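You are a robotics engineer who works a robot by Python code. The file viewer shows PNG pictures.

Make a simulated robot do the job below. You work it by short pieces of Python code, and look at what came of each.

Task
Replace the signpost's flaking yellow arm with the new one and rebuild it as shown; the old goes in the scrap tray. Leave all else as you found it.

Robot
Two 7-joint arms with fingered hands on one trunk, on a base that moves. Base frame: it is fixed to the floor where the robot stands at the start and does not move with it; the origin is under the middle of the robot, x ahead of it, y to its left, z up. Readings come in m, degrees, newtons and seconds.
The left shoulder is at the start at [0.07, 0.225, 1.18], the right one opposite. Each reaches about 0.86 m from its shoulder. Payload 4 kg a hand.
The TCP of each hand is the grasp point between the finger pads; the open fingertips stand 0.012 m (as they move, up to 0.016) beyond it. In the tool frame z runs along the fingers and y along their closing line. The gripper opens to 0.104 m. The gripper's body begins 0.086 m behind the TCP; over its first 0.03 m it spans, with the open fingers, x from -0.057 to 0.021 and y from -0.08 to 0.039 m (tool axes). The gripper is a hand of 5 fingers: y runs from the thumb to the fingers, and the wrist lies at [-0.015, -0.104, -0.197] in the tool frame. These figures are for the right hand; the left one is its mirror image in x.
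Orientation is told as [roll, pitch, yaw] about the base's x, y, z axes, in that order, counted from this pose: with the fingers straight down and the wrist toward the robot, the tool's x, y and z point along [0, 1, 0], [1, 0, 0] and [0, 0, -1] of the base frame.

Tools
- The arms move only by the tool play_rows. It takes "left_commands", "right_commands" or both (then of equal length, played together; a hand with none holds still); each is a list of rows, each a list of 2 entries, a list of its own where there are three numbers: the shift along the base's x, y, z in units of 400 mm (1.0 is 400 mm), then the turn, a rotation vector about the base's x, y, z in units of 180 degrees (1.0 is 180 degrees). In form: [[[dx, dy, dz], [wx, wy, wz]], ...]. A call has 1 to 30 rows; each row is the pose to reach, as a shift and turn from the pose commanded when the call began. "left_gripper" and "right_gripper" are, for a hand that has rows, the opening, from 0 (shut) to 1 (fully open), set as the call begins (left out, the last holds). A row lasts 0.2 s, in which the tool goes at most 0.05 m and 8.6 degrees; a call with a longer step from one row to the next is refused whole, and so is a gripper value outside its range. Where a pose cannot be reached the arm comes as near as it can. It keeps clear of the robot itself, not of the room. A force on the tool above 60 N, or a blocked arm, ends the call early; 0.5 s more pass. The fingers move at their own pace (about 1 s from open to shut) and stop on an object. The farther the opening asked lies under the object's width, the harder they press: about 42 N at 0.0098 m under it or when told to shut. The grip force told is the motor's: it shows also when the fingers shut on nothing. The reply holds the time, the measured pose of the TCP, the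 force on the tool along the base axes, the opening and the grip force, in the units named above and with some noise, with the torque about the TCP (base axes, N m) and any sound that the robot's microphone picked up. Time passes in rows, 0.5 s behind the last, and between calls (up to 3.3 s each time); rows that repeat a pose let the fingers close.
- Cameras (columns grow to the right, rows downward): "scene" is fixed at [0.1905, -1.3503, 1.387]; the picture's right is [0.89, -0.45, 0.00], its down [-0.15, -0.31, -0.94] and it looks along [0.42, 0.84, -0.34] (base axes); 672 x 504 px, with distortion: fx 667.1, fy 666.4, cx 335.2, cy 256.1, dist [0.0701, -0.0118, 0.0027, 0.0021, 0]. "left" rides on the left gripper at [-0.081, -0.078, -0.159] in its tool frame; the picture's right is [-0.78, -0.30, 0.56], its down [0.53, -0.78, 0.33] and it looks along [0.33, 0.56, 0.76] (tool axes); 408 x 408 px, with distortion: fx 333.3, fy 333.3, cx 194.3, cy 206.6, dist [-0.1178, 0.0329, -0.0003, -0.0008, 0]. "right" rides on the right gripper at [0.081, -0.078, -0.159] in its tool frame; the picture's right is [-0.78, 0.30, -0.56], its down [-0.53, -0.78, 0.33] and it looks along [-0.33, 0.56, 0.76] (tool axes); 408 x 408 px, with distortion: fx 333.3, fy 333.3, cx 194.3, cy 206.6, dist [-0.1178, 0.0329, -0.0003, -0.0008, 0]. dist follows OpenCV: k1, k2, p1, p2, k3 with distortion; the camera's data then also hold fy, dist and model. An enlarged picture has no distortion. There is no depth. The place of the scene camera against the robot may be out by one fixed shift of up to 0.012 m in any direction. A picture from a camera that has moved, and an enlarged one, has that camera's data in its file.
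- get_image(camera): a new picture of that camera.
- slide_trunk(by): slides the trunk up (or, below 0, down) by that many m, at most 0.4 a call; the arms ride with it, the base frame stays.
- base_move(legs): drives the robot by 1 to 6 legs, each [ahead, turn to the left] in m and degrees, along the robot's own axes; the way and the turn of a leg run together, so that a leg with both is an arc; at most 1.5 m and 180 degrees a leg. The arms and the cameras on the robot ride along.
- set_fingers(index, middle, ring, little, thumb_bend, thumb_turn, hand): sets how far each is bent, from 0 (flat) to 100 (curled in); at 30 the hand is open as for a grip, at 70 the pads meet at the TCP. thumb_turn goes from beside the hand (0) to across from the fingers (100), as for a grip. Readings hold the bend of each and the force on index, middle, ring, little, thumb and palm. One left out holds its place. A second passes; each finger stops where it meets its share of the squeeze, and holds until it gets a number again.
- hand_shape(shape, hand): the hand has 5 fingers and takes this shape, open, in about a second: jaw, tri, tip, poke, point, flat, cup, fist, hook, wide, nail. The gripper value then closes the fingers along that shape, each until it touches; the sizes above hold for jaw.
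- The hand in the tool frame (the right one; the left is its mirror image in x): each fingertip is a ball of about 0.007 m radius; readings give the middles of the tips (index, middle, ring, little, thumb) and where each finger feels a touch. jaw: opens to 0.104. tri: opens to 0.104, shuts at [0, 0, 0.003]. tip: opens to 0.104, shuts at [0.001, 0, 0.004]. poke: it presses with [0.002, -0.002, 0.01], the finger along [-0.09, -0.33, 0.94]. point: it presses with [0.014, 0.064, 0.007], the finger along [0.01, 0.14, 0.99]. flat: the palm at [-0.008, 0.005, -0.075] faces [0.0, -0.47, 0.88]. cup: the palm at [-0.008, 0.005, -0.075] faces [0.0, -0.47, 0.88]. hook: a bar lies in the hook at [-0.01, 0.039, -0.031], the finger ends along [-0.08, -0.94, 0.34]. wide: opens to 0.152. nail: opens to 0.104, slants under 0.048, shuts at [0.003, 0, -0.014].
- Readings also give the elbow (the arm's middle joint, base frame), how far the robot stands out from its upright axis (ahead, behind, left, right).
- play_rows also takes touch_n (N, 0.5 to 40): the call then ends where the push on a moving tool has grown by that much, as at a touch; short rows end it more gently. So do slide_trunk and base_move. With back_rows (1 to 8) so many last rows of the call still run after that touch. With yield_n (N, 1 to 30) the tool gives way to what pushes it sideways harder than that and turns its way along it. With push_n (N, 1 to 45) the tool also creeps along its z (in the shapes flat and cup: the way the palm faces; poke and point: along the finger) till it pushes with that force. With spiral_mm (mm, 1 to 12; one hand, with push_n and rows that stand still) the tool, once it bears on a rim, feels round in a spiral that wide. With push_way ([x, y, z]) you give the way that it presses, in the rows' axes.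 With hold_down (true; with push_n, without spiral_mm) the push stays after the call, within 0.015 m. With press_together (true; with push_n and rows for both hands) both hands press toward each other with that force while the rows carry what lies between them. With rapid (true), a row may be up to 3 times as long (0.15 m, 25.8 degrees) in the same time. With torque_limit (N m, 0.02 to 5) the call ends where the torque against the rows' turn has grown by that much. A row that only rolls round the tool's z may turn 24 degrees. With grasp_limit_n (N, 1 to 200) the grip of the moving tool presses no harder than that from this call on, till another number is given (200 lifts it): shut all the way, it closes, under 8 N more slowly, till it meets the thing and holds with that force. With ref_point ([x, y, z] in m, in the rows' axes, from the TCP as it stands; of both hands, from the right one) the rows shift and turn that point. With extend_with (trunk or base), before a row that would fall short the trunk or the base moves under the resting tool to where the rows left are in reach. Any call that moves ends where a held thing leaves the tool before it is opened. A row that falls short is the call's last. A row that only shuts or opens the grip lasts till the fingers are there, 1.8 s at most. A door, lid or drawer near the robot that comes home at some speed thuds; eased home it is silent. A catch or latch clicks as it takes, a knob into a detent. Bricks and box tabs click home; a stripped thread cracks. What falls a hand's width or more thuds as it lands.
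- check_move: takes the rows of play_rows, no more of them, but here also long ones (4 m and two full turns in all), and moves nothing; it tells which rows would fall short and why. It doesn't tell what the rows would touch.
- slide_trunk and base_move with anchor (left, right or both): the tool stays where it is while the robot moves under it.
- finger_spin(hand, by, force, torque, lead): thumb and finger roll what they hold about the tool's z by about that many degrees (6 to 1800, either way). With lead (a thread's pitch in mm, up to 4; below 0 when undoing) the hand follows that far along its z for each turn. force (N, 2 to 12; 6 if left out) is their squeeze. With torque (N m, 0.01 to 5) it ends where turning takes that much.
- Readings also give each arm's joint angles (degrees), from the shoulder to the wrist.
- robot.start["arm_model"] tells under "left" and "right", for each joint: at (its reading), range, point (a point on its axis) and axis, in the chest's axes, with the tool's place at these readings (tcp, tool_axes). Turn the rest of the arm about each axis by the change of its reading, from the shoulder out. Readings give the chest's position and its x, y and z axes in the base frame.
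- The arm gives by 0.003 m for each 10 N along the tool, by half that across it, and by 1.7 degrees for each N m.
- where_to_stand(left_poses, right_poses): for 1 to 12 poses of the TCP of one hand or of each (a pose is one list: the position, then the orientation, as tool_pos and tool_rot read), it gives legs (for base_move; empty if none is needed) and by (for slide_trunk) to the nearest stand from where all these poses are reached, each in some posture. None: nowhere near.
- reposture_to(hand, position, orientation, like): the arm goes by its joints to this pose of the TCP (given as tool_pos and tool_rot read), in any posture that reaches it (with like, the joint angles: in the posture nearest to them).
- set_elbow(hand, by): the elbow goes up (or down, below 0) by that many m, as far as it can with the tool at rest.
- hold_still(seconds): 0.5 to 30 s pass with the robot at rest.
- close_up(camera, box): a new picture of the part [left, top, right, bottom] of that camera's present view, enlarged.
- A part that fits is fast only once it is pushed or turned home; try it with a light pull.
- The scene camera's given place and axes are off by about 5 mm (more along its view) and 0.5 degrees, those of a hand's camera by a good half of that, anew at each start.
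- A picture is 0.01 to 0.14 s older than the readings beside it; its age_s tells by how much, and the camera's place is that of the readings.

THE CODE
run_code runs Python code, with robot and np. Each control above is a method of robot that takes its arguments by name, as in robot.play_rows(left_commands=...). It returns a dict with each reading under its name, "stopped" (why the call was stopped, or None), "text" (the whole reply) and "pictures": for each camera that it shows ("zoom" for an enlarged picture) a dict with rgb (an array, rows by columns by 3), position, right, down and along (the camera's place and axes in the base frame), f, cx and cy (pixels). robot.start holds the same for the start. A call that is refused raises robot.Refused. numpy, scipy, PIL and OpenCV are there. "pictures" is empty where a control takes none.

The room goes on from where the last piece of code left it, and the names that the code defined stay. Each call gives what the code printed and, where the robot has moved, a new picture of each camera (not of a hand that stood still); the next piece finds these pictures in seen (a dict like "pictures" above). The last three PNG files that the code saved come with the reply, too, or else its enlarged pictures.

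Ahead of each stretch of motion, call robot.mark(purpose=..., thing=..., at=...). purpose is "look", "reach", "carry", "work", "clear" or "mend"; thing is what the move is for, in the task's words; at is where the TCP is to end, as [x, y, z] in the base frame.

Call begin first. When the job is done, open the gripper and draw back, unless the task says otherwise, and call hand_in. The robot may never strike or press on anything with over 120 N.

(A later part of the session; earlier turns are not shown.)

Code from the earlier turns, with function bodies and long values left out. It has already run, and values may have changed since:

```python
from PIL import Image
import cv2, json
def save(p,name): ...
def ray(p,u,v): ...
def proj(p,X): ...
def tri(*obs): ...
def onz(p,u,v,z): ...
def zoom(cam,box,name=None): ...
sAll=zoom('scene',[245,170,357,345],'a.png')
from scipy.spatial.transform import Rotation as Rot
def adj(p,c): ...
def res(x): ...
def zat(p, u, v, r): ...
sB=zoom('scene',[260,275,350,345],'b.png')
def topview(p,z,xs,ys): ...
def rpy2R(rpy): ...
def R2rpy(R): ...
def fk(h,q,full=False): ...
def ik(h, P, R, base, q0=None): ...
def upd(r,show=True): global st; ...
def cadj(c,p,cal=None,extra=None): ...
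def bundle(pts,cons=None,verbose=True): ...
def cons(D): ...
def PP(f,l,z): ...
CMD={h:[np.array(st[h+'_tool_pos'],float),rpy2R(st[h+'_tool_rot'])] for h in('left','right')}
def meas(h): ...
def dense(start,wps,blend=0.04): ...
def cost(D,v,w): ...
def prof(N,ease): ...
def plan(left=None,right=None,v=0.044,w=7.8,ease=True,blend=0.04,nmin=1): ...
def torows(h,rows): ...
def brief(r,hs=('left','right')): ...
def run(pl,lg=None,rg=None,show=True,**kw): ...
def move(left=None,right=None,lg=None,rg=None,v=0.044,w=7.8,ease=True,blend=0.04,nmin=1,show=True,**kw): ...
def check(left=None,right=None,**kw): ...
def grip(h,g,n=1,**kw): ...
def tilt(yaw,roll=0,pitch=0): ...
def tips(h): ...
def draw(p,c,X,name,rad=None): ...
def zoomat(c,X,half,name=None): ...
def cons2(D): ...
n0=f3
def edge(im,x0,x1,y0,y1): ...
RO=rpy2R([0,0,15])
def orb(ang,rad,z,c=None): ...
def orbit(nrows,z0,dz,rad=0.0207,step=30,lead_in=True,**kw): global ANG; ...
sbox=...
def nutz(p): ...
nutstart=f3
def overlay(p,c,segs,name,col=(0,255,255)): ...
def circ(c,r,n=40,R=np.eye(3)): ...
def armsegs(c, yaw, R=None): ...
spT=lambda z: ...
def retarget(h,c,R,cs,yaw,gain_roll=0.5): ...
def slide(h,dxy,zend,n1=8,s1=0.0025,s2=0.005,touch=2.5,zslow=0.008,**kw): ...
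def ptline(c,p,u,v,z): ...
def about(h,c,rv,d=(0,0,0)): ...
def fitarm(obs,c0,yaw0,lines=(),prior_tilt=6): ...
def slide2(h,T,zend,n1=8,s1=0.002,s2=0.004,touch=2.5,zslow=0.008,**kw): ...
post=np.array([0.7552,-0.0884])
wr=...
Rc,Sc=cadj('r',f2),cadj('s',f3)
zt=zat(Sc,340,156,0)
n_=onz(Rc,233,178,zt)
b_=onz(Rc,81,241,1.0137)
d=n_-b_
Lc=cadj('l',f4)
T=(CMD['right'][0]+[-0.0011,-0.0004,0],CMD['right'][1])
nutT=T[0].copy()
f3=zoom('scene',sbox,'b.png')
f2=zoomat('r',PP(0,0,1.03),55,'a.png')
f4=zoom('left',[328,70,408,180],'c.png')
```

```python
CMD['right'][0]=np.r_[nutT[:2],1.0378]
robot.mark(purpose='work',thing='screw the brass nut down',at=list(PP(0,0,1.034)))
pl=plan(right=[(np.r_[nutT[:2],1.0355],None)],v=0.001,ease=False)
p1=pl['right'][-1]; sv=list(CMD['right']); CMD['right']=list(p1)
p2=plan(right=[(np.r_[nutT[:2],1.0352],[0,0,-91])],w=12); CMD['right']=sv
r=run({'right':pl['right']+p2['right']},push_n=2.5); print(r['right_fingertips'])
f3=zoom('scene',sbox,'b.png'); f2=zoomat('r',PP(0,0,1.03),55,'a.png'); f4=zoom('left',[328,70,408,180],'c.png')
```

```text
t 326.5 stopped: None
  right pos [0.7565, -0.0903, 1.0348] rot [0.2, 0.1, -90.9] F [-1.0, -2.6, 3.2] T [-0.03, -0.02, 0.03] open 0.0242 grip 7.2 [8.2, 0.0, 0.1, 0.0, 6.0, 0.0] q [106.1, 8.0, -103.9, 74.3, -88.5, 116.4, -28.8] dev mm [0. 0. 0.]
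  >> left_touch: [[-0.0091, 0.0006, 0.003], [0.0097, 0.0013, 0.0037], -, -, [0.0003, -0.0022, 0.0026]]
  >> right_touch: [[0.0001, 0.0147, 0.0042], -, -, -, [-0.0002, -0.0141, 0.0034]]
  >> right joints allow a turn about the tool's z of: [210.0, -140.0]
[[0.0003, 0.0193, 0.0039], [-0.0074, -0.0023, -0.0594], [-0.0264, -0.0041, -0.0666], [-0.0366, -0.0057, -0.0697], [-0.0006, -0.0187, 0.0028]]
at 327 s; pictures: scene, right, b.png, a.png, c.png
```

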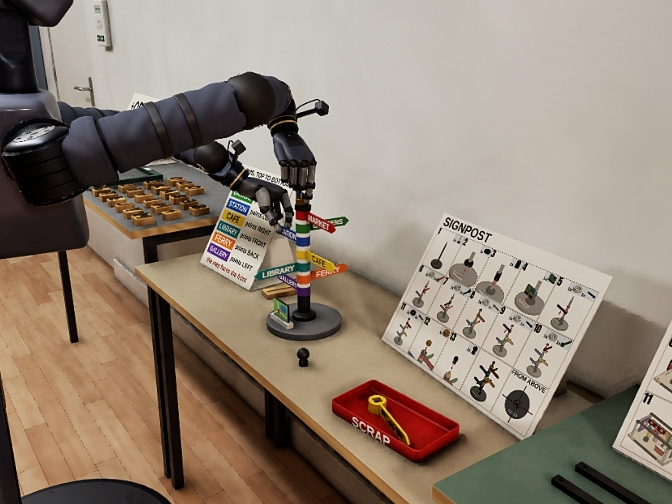

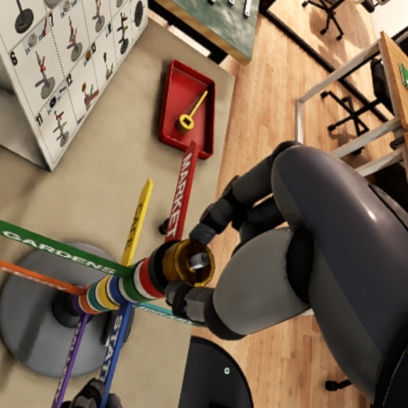

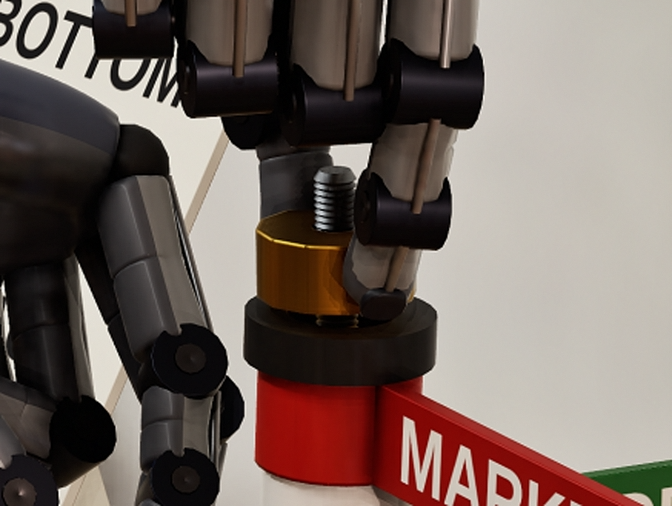

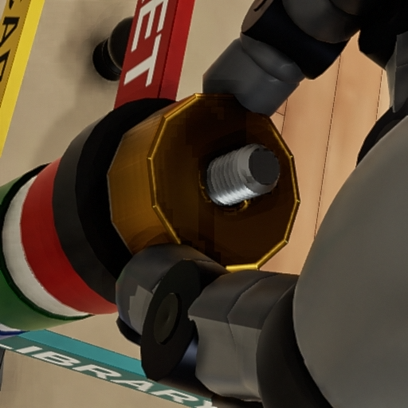

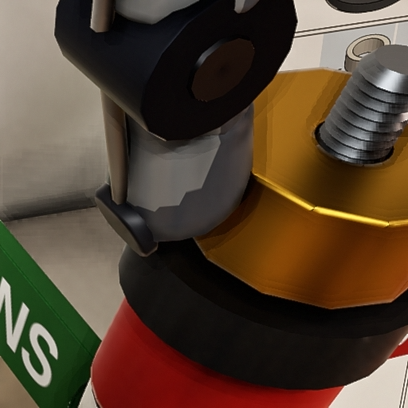

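```python
CMD['right']=[np.array([0.7558,-0.0892,1.0345]),rpy2R([0.1,0.1,-90.9])]
ANG=15.
pl=plan(right=[(PP(0,0,1.034),[0,0,-30]),(orb(15,0.023,1.0295),RO)],w=8,v=0.012,blend=0.001)
# turn first about the stud, drift out to the circling start in the last part
N=14; rows=[tuple(CMD['right'])]
for i in range(1,N+1):
    t=i/N; s_=t*t*(3-2*t); yaw=-90.9+(15+90.9)*(0.5*t+0.5*s_); u=np.clip((t-0.45)/0.55,0,1); u=u*u*(3-2*u)
    rows.append(((1-u)*np.r_[post,1.0345]+u*orb(15,0.023,1.0295),rpy2R([0,0,yaw])))
print(max(np.degrees(Rot.from_matrix(b[1]@a[1].T).magnitude()) for a,b in zip(rows[:-1],rows[1:])))
N=18; rows=[tuple(CMD['right'])]
for i in range(1,N+1):
    t=i/N; s_=t*t*(3-2*t); yaw=-90.9+(15+90.9)*(0.4*t+0.6*s_); u=np.clip((t-0.5)/0.5,0,1); u=u*u*(3-2*u)
    rows.append(((1-u)*np.r_[post,1.0345]+u*orb(15,0.023,1.0295),rpy2R([0,0,yaw])))
r=run({'right':rows},rg=0.75); print(r['right_fingertips'])
f3=zoom('scene',sbox,'b.png'); f4=zoom('left',[328,70,408,180],'c.png')
A=nutstart['rgb'][155:400,225:445]; B=f3['rgb'][155:400,225:445]
Image.fromarray(cv2.resize(np.hstack([A,B]),None,fx=2.5,fy=2.5,interpolation=cv2.INTER_CUBIC)).save('a.png')
for im in(nutstart['rgb'],f3['rgb']): print(edge(im,280,305,295,330),edge(im,365,390,295,330),edge(im,325,345,158,175))
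```

```text
9.416763848396496
t 331.8 stopped: None
  right pos [0.7325, -0.0942, 1.0296] rot [-0.2, -0.1, 15.0] F [-0.2, 0.9, -1.0] T [-0.01, 0.0, 0.0] open 0.0811 grip 0.1 [0.1, 0.0, 0.2, 0.1, 0.1, 0.1] q [114.3, 39.1, -109.2, 114.9, -109.2, 61.6, -111.7] dev mm [ 2.4  1.1 -2.5]
  >> left_touch: [[-0.0089, 0.0012, 0.0029], [0.0093, 0.0003, 0.0039], -, -, [0.0006, -0.0034, 0.003]]
  >> right joints allow a turn about the tool's z of: [320.0, -30.0]
[[-0.0003, 0.0468, 0.004], [-0.0078, -0.0032, -0.0472], [-0.0248, -0.0072, -0.0549], [-0.0371, -0.0093, -0.0618], [-0.0001, -0.0472, 0.0033]]
310.08294930875576 309.0442757748261 165.0458494208494
310.8895497026338 310.70531107739 165.08289909995264
at 332 s; pictures: scene, right, b.png, c.png, a.png
```

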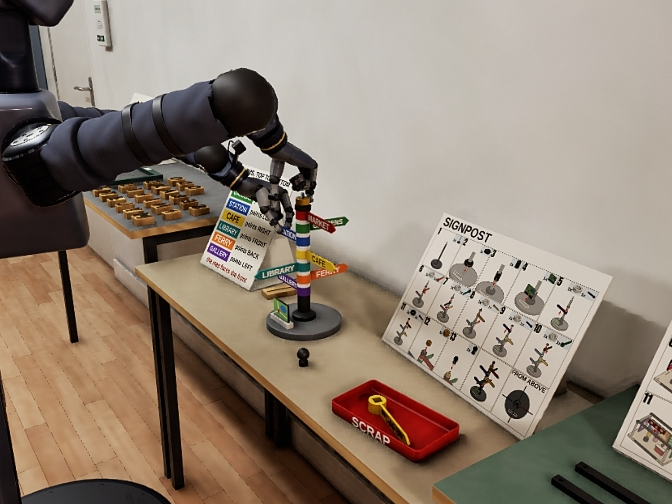

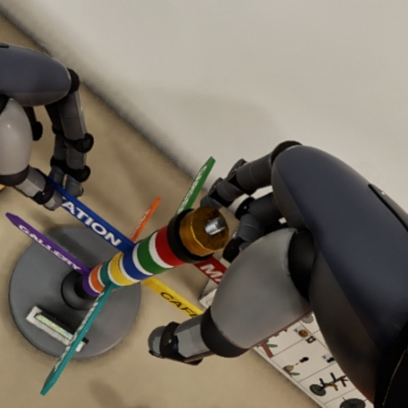

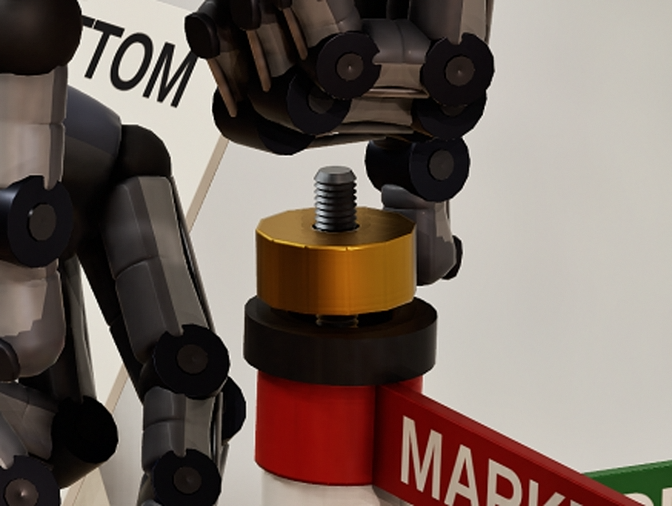

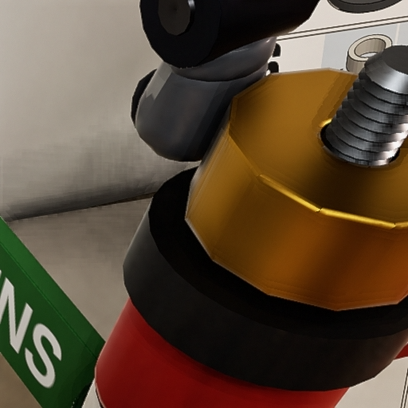

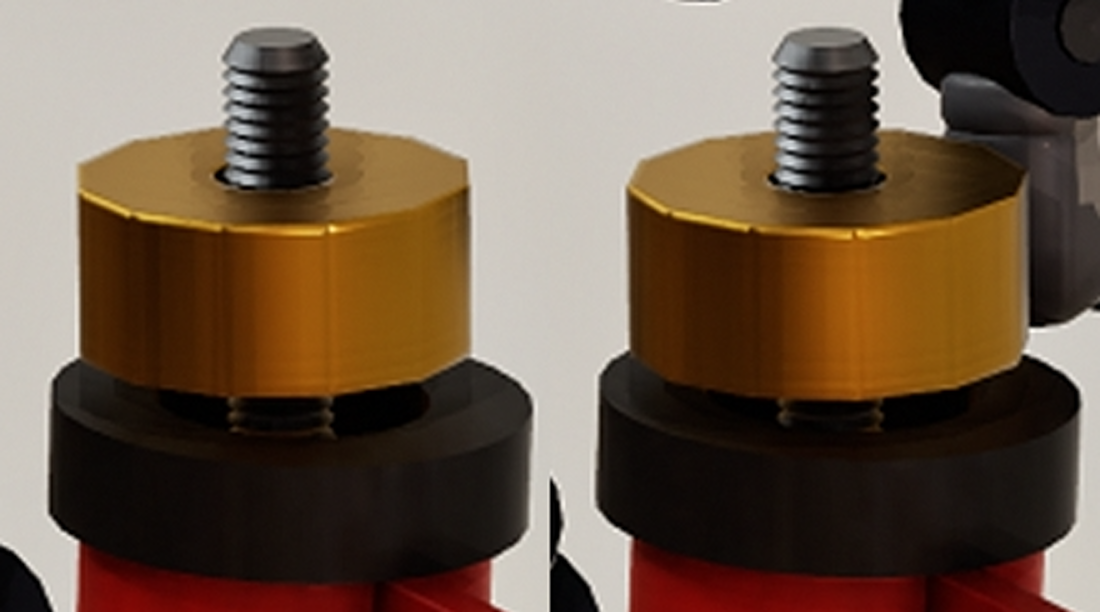

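```python
CMD['right'][0]=CMD['right'][0]+[0.0012,0.0005,-0.002]
post=np.array([0.7555,-0.0883]); ANG=15.
def nutpx(p):
    im=p['rgb']; g=im[225:345,300:372].astype(float); y=(g[...,0]-g[...,2]).mean(1)
    # lowest row that is still brass
    k=np.nonzero(y>45)[0]; runs=np.split(k,np.nonzero(np.diff(k)>1)[0]+1); b=max(runs,key=len)[-1]
    return 225+b
print(nutpx(n0),nutpx(nutstart),nutpx(f3))
r=orbit(25,1.0292,-0.0013,rad=0.0143,step=-30,lead_in=True); print(r['right_fingertips'][0],r['left_force'])
f3=zoom('scene',sbox,'a.png'); print(nutpx(f3)); f2=zoom('left',[328,70,408,180],'c.png')
```

```text
335 313 314
t 337.3 stopped: None
  right pos [0.7215, -0.096, 1.0304] rot [-0.1, -0.2, 15.2] F [3.9, 2.9, -0.4] T [0.02, 0.02, 0.12] open 0.0805 grip 0.1 [4.7, 0.0, 0.0, 0.1, 0.0, 0.0] q [115.5, 40.2, -109.6, 117.0, -108.9, 61.8, -111.0] dev mm [ 0.2  1.7 -0.1]
  >> left_touch: [[-0.0081, 0.0017, 0.0027], [0.0085, 0.001, 0.0031], -, -, [-0.0001, -0.0028, 0.0032]]
  >> right_touch: [[-0.0008, 0.0492, -0.0005], -, -, -, -]
  >> right joints allow a turn about the tool's z of: [320.0, -40.0]
[-0.0008, 0.0526, 0.0021] [-0.1, -1.2, -0.5]
321
at 337 s; pictures: scene, right, a.png, c.png
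```

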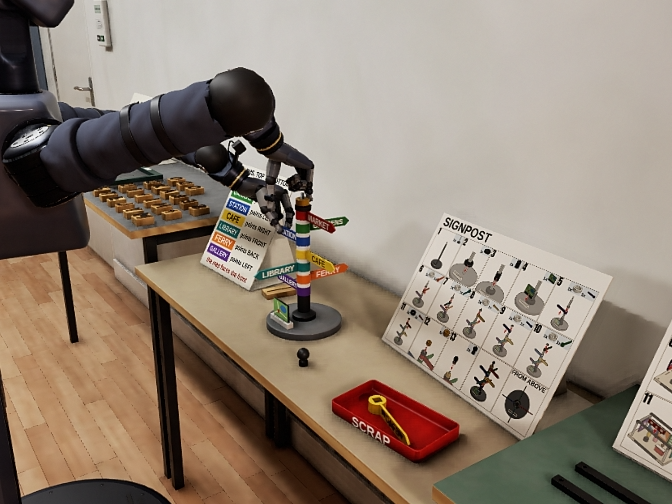

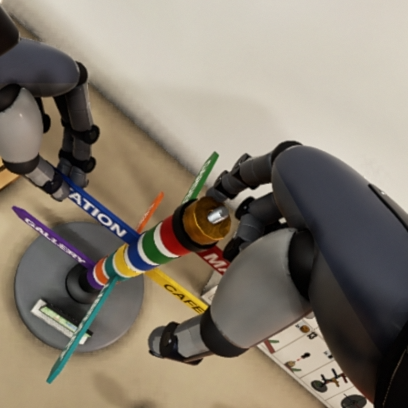

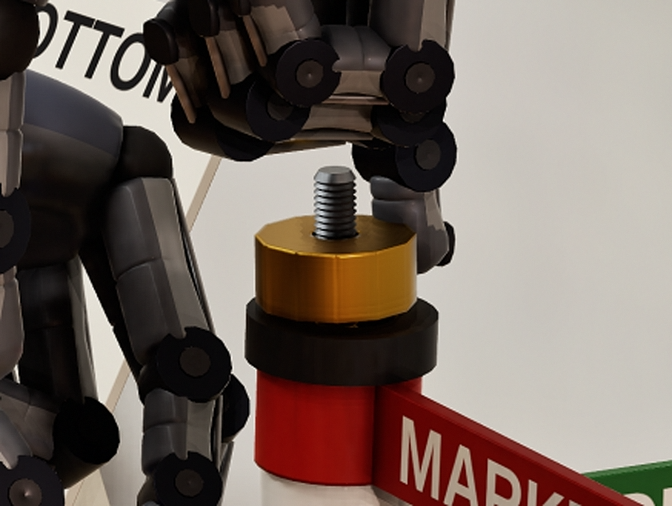

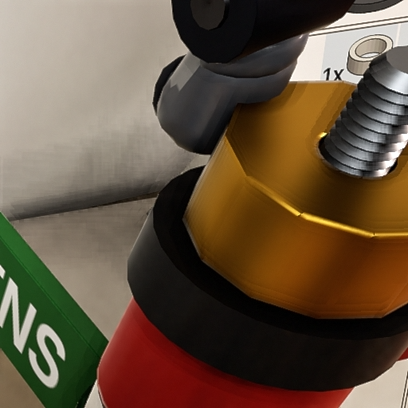

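```python
r=orbit(25,1.0279,-0.0013,rad=0.0143,step=-30,lead_in=False,show=False)
f3=zoom('scene',sbox,'a.png'); v1=nutpx(f3); print(v1,r['stopped'],r['right_force'],[l for l in r['text'].split('\n') if 'heard' in l])
if 326<=v1<=331 and not r['stopped'] and 'heard' not in r['text']:
    n=int(np.clip(round((334-v1)/7*24),6,24))+1; print('rows',n)
    r=orbit(n,1.0266,-0.0009,rad=0.0143,step=-30,lead_in=False)
    f3=zoom('scene',sbox,'b.png'); print(nutpx(f3))
f2=zoom('left',[328,70,408,180],'c.png')
```

```text
326 None [3.7, -0.7, 1.4] []
rows 25
t 348.3 stopped: None
  right pos [0.7207, -0.0944, 1.0289] rot [-0.1, -0.2, 15.4] F [3.4, 3.3, -1.1] T [0.0, -0.01, 0.08] open 0.0804 grip 0.1 [4.1, 0.1, 0.0, 0.0, 0.0, 0.0] q [114.6, 40.1, -109.0, 117.0, -109.5, 62.0, -110.9] dev mm [-0.6  3.3  0.6]
  >> left_touch: [[-0.009, 0.0008, 0.0035], [0.0087, 0.0005, 0.0035], -, -, [0.0001, -0.0037, 0.0025]]
  >> right_touch: [[-0.0016, 0.0482, 0.0023], -, -, -, -]
  >> right joints allow a turn about the tool's z of: [320.0, -40.0]
337
at 349 s; pictures: scene, a.png, b.png, c.png
```

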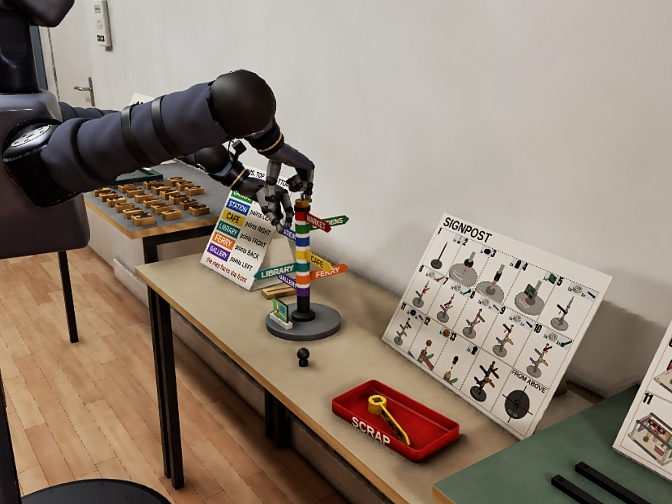

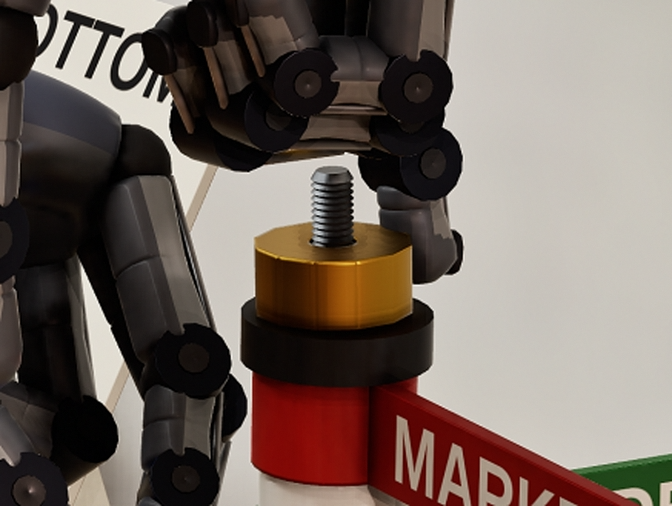

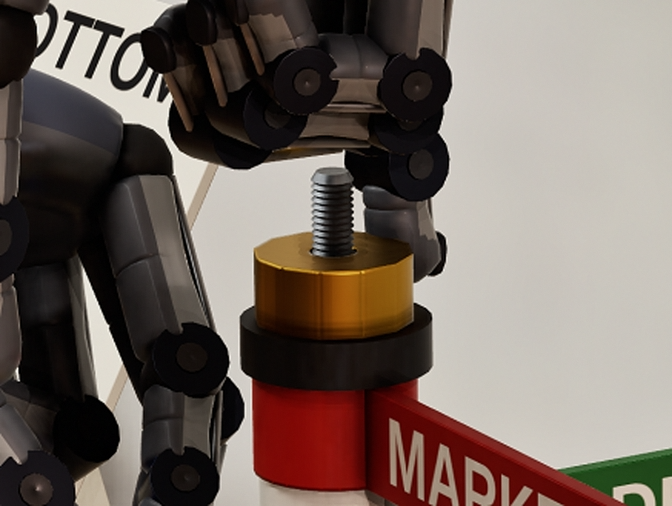

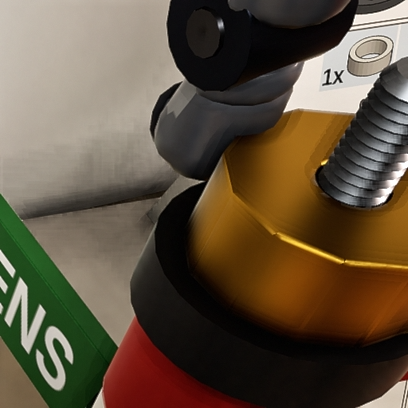

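```python
sAll2=zoom('scene',[245,170,357,345]); sB3=zoom('scene',[260,275,350,345])
Image.fromarray(np.hstack([sAll['rgb'][:,170:500],sAll2['rgb'][:,170:500]])).save('a.png')
Image.fromarray(np.vstack([sB['rgb'][130:490],sB3['rgb'][130:490]])).save('b.png')
save(robot.get_image(camera='left')['pictures']['left'],'c.png')
```

```text
at 349 s; pictures: a.png, b.png, c.png
```

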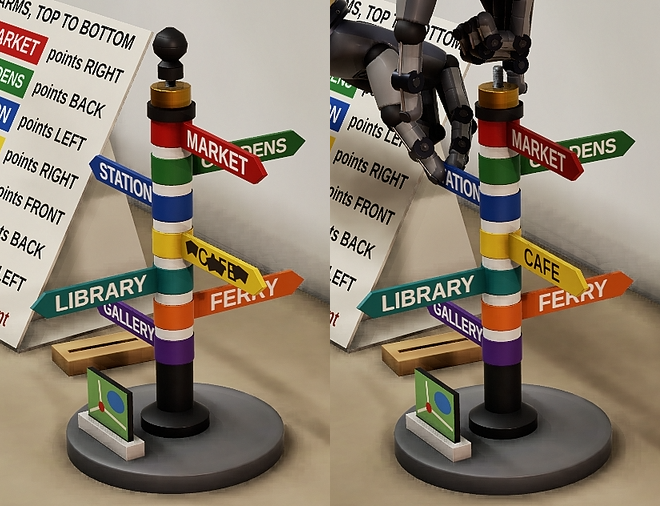

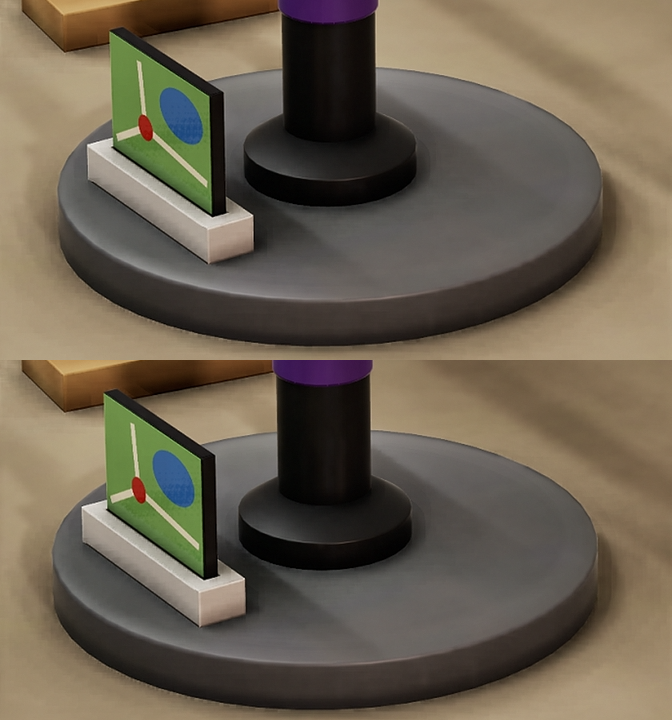

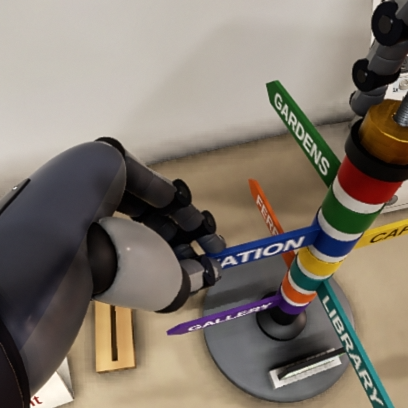

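```python
CMD['right'][0]=CMD['right'][0]+[-0.0005,0.0018,0.0003]
post=np.array([0.7542,-0.0890])
robot.mark(purpose='work',thing='tighten the brass nut',at=list(PP(0,0,1.027)))
r=move(right=[(PP(0,0,1.0275),[0,0,25])],v=0.012)
tr=tips('right')
f3=zoom('scene',sbox); draw(f3,'s',np.r_[tr[[0,4]],[PP(0,0,1.0453)]],'a.png',.007); print(nutpx(f3))
f1=zoomat('r',PP(0,0,1.025),65); draw(f1,'r',np.r_[[PP(0,0,1.0453)]],'b.png',.003)
```

```text
t 350.4 stopped: None
  right pos [0.7533, -0.0904, 1.0281] rot [0.1, 0.1, 24.8] F [0.4, -0.4, -0.5] T [0.0, -0.02, 0.02] open 0.0792 grip 0.1 [0.0, 0.0, 0.1, 0.0, 0.1, 0.1] q [112.8, 39.0, -109.2, 108.3, -103.1, 54.2, -128.3] dev mm [-0.9 -1.4  0.6]
  >> left_touch: [[-0.0091, 0.0007, 0.0031], [0.0098, 0.002, 0.0028], -, -, [0.0002, -0.0034, 0.0034]]
  >> right joints allow a turn about the tool's z of: [330.0, -20.0]
338
at 350 s; pictures: scene, right, a.png, b.png
```

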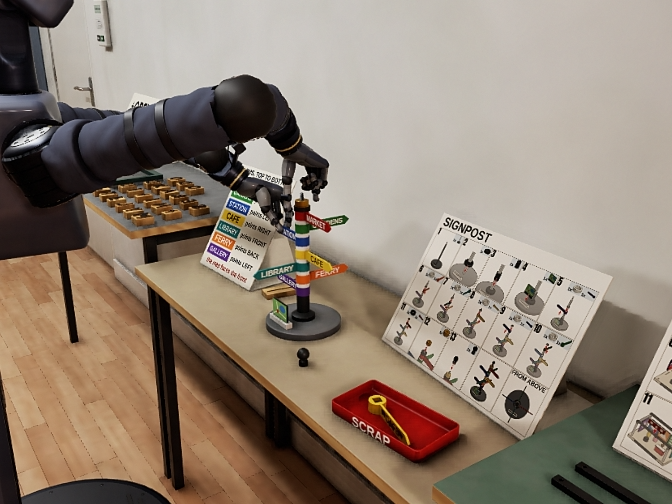

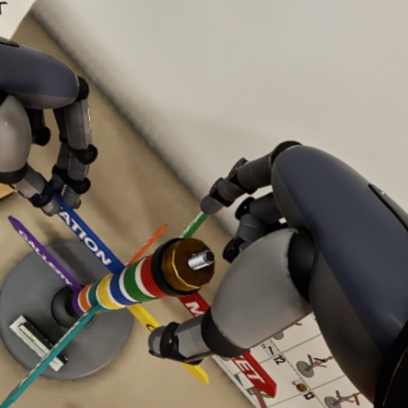

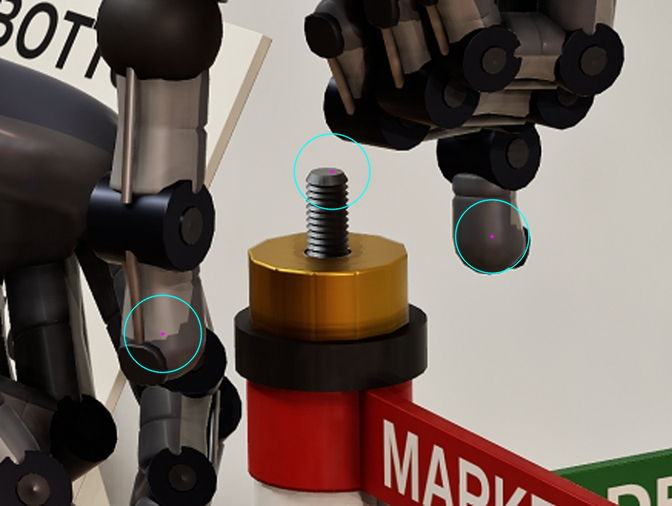

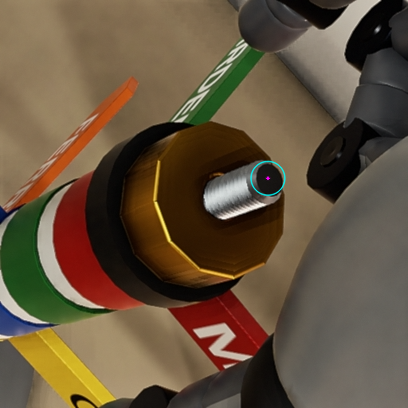

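```python
p=CMD['right'][0]+[0.0,0.0007,-0.0008]
r=run({'right':[(p,CMD['right'][1])]*7},rg=0,grasp_limit_n=16); print(r['right_fingertips'])
t0=r['right_wrist_torque']
f1=zoomat('r',PP(0,0,1.025),55,'a.png')
r=move(right=[(p,[0,0,-60])],w=3,ease=False,torque_limit=0.22); print(r['right_fingertips'],r['left_force'])
if r['stopped']: CMD['right']=[p,meas('right')[1]]
f1=zoomat('r',PP(0,0,1.025),55,'b.png'); f3=zoom('scene',sbox,'c.png')
```

```text
t 352.3 stopped: None
  right pos [0.7531, -0.0913, 1.0255] rot [0.1, 0.0, 24.7] F [1.2, -0.4, 0.2] T [0.03, -0.03, 0.01] open 0.0332 grip 0.1 [0.0, 0.1, 0.0, 0.0, 0.0, 0.1] q [112.7, 39.1, -109.2, 108.4, -103.3, 54.1, -128.1] dev mm [-1.1 -3.  -1.2]
  >> left_mean force: [-0.05, -1.27, 1.5]
  >> left_touch: [[-0.0098, 0.0008, 0.0035], [0.0105, 0.0019, 0.0019], -, -, [-0.0001, -0.0016, 0.0027]]
  >> right_mean force: [0.25, -0.27, -0.05]
  >> right joints allow a turn about the tool's z of: [330.0, -20.0]
[[0.0011, 0.0208, 0.0041], [-0.0077, -0.0049, -0.0474], [-0.0248, -0.0072, -0.0549], [-0.0371, -0.0093, -0.0618], [-0.0003, -0.0273, 0.0031]]
t 358.9 stopped: None
  right pos [0.7524, -0.0911, 1.0284] rot [0.1, -0.3, -60.1] F [0.0, -3.2, 5.0] T [0.11, 0.02, 0.04] open 0.0102 grip 16.3 [0.0, 0.1, 0.1, 0.0, 0.0, 0.0] q [112.9, 13.9, -110.5, 91.4, -95.4, 100.8, -48.3] dev mm [-1.8 -2.8  1.7]
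  >> left_touch: [[-0.0089, 0.0018, 0.0034], [0.0087, 0.0036, 0.0049], -, -, [-0.0011, -0.0018, 0.0022]]
  >> right joints allow a turn about the tool's z of: [240.0, -110.0]
[[0.001, 0.0138, 0.0045], [-0.008, -0.0034, -0.0547], [-0.0249, -0.0073, -0.0613], [-0.0366, -0.0061, -0.0685], [-0.0055, -0.0173, 0.003]] [-0.2, 0.2, -0.2]
at 359 s; pictures: scene, right, a.png, b.png, c.png
```

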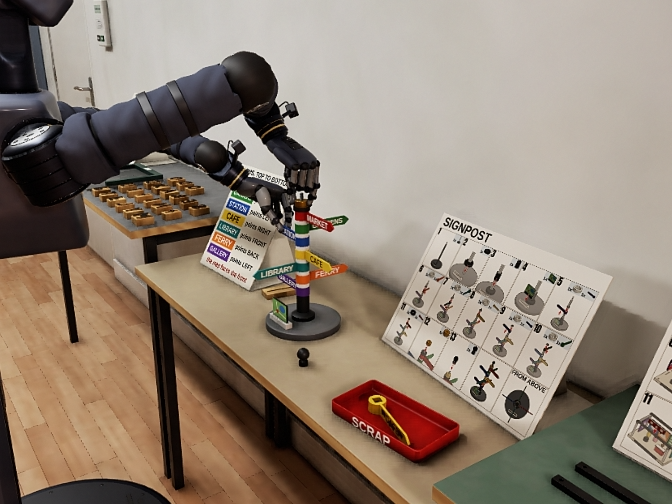

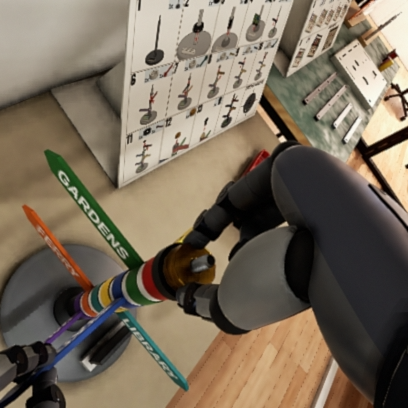

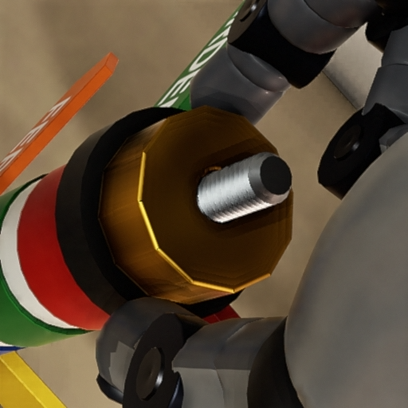

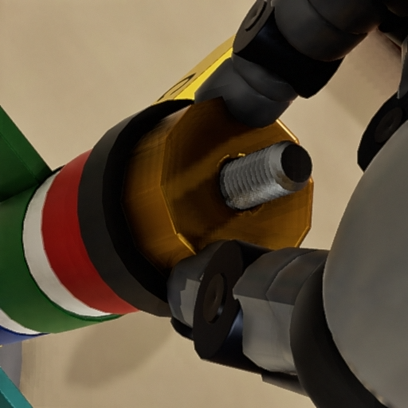

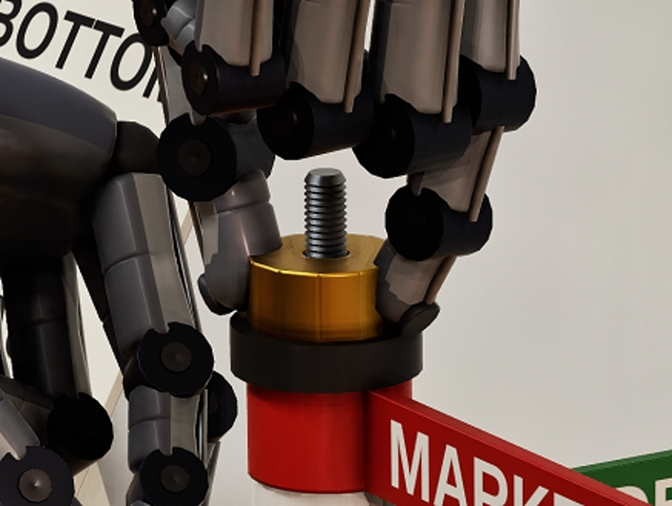

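```python
def studtop(p,cx): return edge(p['rgb'],cx-6,cx+6,158,178)
print('orig',studtop(n0,331),edge(n0['rgb'],315,350,328,350),' now',studtop(f3,325),edge(f3['rgb'],308,343,328,350))
A=n0['rgb'][155:400,225:445]; B=f3['rgb'][159:404,219:439]
Image.fromarray(cv2.resize(np.hstack([A,B]),None,fx=2.8,fy=2.8,interpolation=cv2.INTER_CUBIC)).save('a.png')
f4=zoom('left',[328,70,408,180],'c.png')
r=upd(robot.hold_still(seconds=0.5),False); brief(r); print(r['right_fingertips'])
```

```text
orig 162.96589018302828 337.79115341545355  now 166.8124054462935 340.656330749354
t 361.2 stopped: None
  left pos [0.7438, 0.001, 0.9448] rot [-34.8, -0.3, 8.3] F [0.0, 1.4, -0.5] T [-0.02, 0.0, -0.02] open 0.0 grip 9.9 [2.7, 4.1, 0.0, 0.0, 7.1, 0.0] q [78.2, 36.9, -90.5, 114.6, 35.7, -58.3, 111.9] dev mm [-0.3  2.   1.8]
  right pos [0.7537, -0.089, 1.0299] rot [0.2, 0.0, -60.1] F [1.6, -0.8, 3.5] T [-0.13, 0.12, 0.02] open 0.0103 grip 15.6 [0.0, 0.0, 0.0, 0.1, 0.1, 0.0] q [113.0, 14.0, -110.3, 91.4, -95.3, 100.6, -48.4] dev mm [-0.5 -0.7  3.2]
  >> left_mean force: [-0.6, 1.57, 0.46]
  >> left_touch: [[-0.0093, 0.0023, 0.0044], [0.0088, 0.0033, 0.0053], -, -, [-0.0008, -0.0004, 0.0021]]
  >> right_mean force: [2.55, 0.6, 8.65]
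[[0.0019, 0.0153, 0.0042], [-0.0087, -0.002, -0.058], [-0.0251, -0.0042, -0.0659], [-0.0375, -0.0055, -0.0699], [-0.0075, -0.0151, 0.0032]]
at 361 s; pictures: scene, a.png, c.png
```

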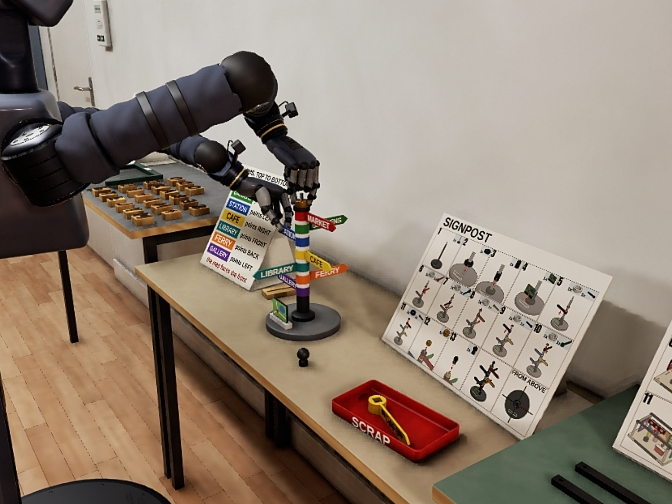

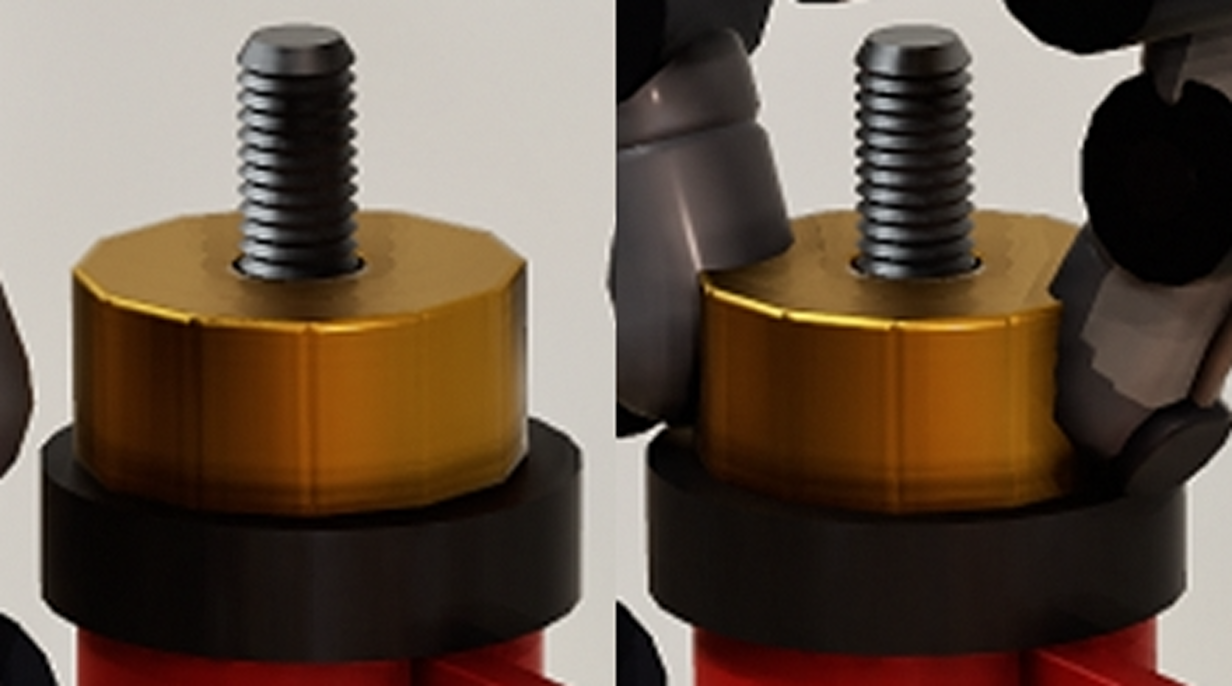

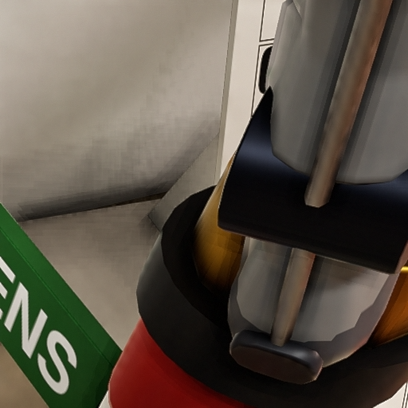

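```python
CMD['right'][0]=CMD['right'][0]+[-0.001,-0.002,-0.0003]
robot.mark(purpose='mend',thing='brass nut: grip it higher',at=list(PP(0,0,1.0298)))
pl=plan(right=[(PP(0,0,1.0298),[0,0,10])],w=8); pl['right']=[tuple(CMD['right'])]*2+pl['right']
r=run(pl,rg=0.42)
tr=tips('right')
f3=zoom('scene',sbox); draw(f3,'s',np.r_[tr[[0,4]],[PP(0,0,1.0453)]],'a.png',.007); nA=f3
print(studtop(f3,326),edge(f3['rgb'],308,343,328,350))
f1=zoomat('r',PP(0,0,1.025),65); draw(f1,'r',np.r_[[PP(0,0,1.0453)]],'b.png',.003); lA=zoom('left',[328,70,408,180],'c.png')
```

```text
t 366.1 stopped: None
  right pos [0.7539, -0.0887, 1.0299] rot [-0.2, 0.1, 10.1] F [-0.7, -0.1, 0.7] T [0.01, 0.01, 0.0] open 0.0452 grip 0.0 [0.0, 0.0, 0.0, 0.0, 0.0, 0.0] q [112.8, 35.5, -108.3, 109.4, -109.3, 64.0, -109.2] dev mm [-0.3  0.3  0.1]
  >> left_touch: [[-0.0079, 0.0032, 0.0044], [0.0078, 0.0042, 0.0064], -, -, [0.0006, -0.001, 0.002]]
  >> right joints allow a turn about the tool's z of: [310.0, -40.0]
167.6183500385505 341.1528525296017
at 366 s; pictures: scene, right, a.png, b.png, c.png
```

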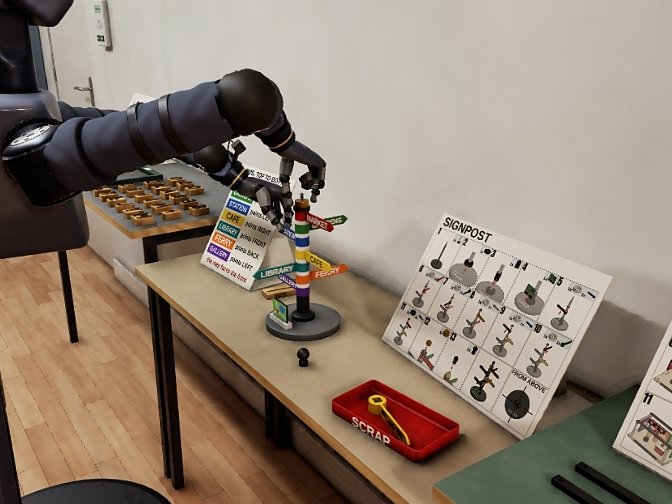

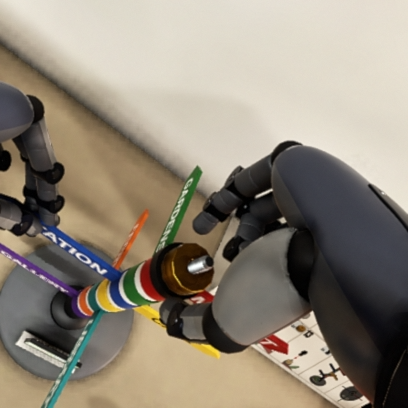

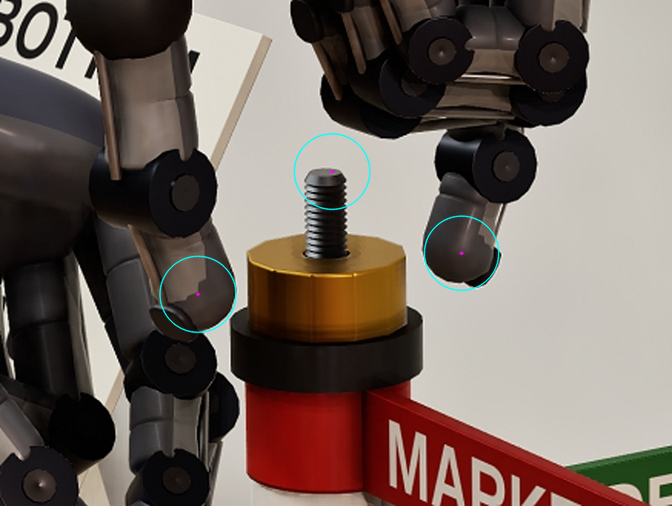

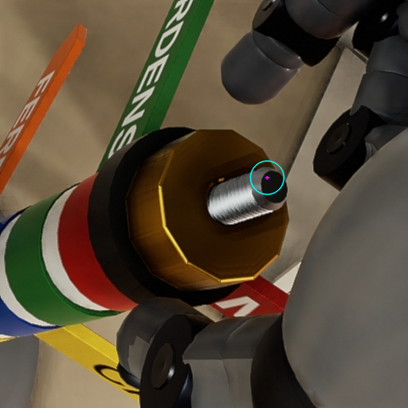

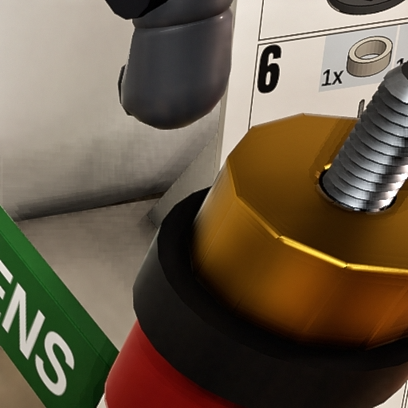

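```python
s_=onz(cadj('r',f1),273,185,1.0453); print(s_); post=s_[:2]*0.7+post*0.3
p=PP(0,0,1.0292)
robot.mark(purpose='work',thing='tighten the brass nut',at=list(p))
r=run({'right':[(p,CMD['right'][1])]*6},rg=0,grasp_limit_n=15,show=False)
if r['right_finger forces'][0]<10: r=grip('right',None,n=2,show=False)
brief(r,('right',)); print(r['right_fingertips'])
f1=zoom('right',[140,210,250,320],'a.png')
r=move(right=[(p,[0,0,-25])],w=2.5,ease=False,torque_limit=0.2); print(r['right_fingertips'],r['left_force'])
if r['stopped']: CMD['right']=[p,meas('right')[1]]
f1b=zoom('right',[140,210,250,320],'b.png'); f3=zoom('scene',sbox,'c.png'); print(studtop(f3,326),edge(f3['rgb'],308,343,328,350))
```

```text
[ 0.7538 -0.0908  1.0453]
t 367.7 stopped: None
  right pos [0.755, -0.0895, 1.0291] rot [-0.2, 0.1, 10.0] F [-0.1, -1.7, -0.2] T [0.01, -0.03, -0.03] open 0.0241 grip 15.0 [12.9, 0.0, 0.0, 0.0, 13.5, 0.0] q [112.8, 35.6, -108.3, 109.4, -109.3, 63.9, -109.3] dev mm [ 1.   0.7 -0.1]
  >> left_mean force: [0.07, 1.33, 0.97]
  >> left_touch: [[-0.0079, 0.0035, 0.0049], [0.0073, 0.0036, 0.0074], -, -, [0.0005, -0.0005, 0.0027]]
  >> right_mean force: [0.3, 0.17, 0.14]
  >> right_touch: [[0.0025, 0.0118, 0.0039], -, -, -, [0.0001, -0.0169, 0.0035]]
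  >> right joints allow a turn about the tool's z of: [310.0, -40.0]
[[0.0024, 0.017, 0.004], [-0.0078, -0.003, -0.0521], [-0.0245, -0.0074, -0.0604], [-0.0357, -0.0081, -0.0661], [0.0002, -0.0221, 0.0036]]
t 371.5 stopped: stopped in row 14 (right hand): the held thing left the tool; the commanded pose is now the measured one
  right pos [0.7539, -0.0849, 1.04] rot [0.6, 0.2, -25.0] F [-1.8, 6.5, 4.4] T [0.33, -0.17, -0.08] open 0.0065 grip 14.4 [0.1, 0.0, 0.0, 0.1, 7.5, 0.0] q [114.8, 24.5, -108.6, 104.4, -106.3, 84.8, -75.0] dev mm [0. 0. 0.]
  >> left_touch: [[-0.009, 0.0025, 0.0041], [0.0092, 0.003, 0.0043], -, -, [0.0004, -0.0007, 0.002]]
  >> right_touch: [-, -, -, -, [-0.0065, -0.0031, 0.0007]]
  >> right joints allow a turn about the tool's z of: [280.0, -70.0]
  >> stopped in row 14 (right hand): the held thing left the tool; the commanded pose is now the measured one
[[0.0043, -0.0083, -0.0036], [-0.0078, -0.0022, -0.0579], [-0.0249, -0.0042, -0.0655], [-0.0382, -0.006, -0.0702], [-0.0069, -0.008, 0.0002]] [-0.1, 1.2, -0.7]
169.4651843183148 342.97877013177157
at 372 s; pictures: scene, right, a.png, b.png, c.png
```

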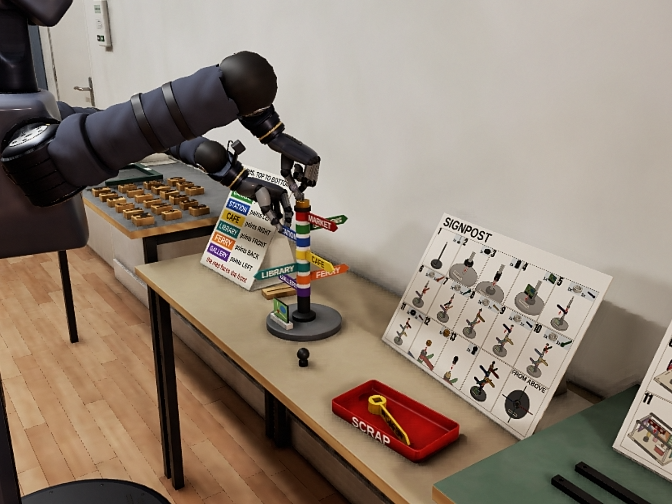

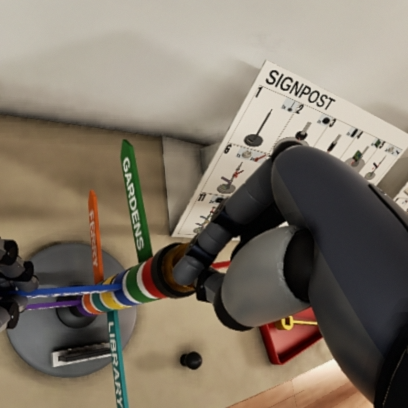

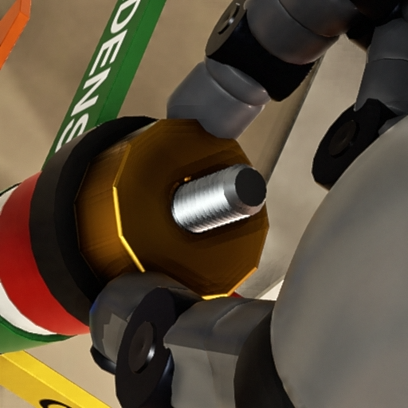

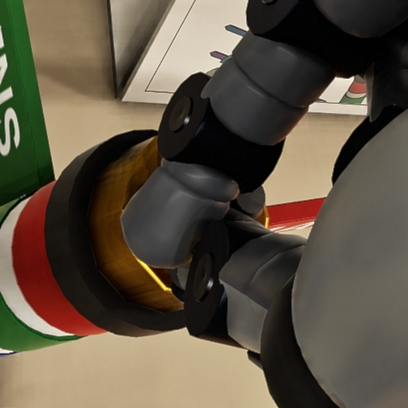

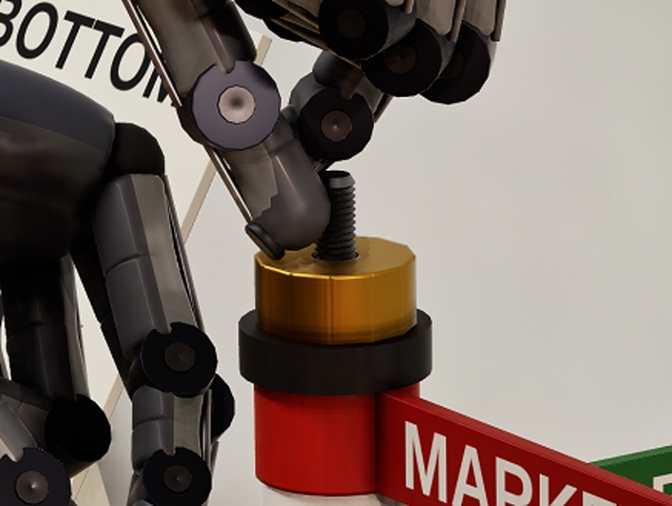

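```python
CMD['right']=[np.array([0.7539,-0.0852,1.0398]),rpy2R([0.4,0.2,-25.0])]
robot.mark(purpose='mend',thing='brass nut: grip it anew',at=list(PP(0,0,1.0275)))
pl=plan(right=[(PP(0,0,1.0275),[0,0,-10])],v=0.008,w=6); pl['right']=[tuple(CMD['right'])]*2+pl['right']
r=run(pl,rg=0.40)
tr=tips('right')
f3=zoom('scene',sbox); draw(f3,'s',np.r_[tr[[0,4]],[PP(0,0,1.0453)]],'a.png',.007); nB=f3
print(studtop(f3,326),edge(f3['rgb'],308,343,328,350))
f1=zoomat('r',PP(0,0,1.025),65); draw(f1,'r',np.r_[[PP(0,0,1.0453)]],'b.png',.003); lB_=zoom('left',[328,70,408,180],'c.png')
```

```text
t 375.0 stopped: None
  right pos [0.7573, -0.0919, 1.0249] rot [0.0, -0.2, -10.2] F [-0.3, 0.1, 0.0] T [-0.01, 0.0, 0.01] open 0.0436 grip 0.1 [0.0, 0.0, 0.1, 0.1, 0.0, 0.1] q [113.3, 30.0, -109.3, 108.4, -111.1, 75.8, -87.7] dev mm [ 3.3 -1.7 -2.6]
  >> left_touch: [[-0.0095, 0.0025, 0.0037], [0.0087, 0.0031, 0.0056], -, -, [-0.0008, -0.0019, 0.0026]]
  >> right joints allow a turn about the tool's z of: [290.0, -60.0]
170.52068965517242 342.10806451612905
at 375 s; pictures: scene, right, a.png, b.png, c.png
```

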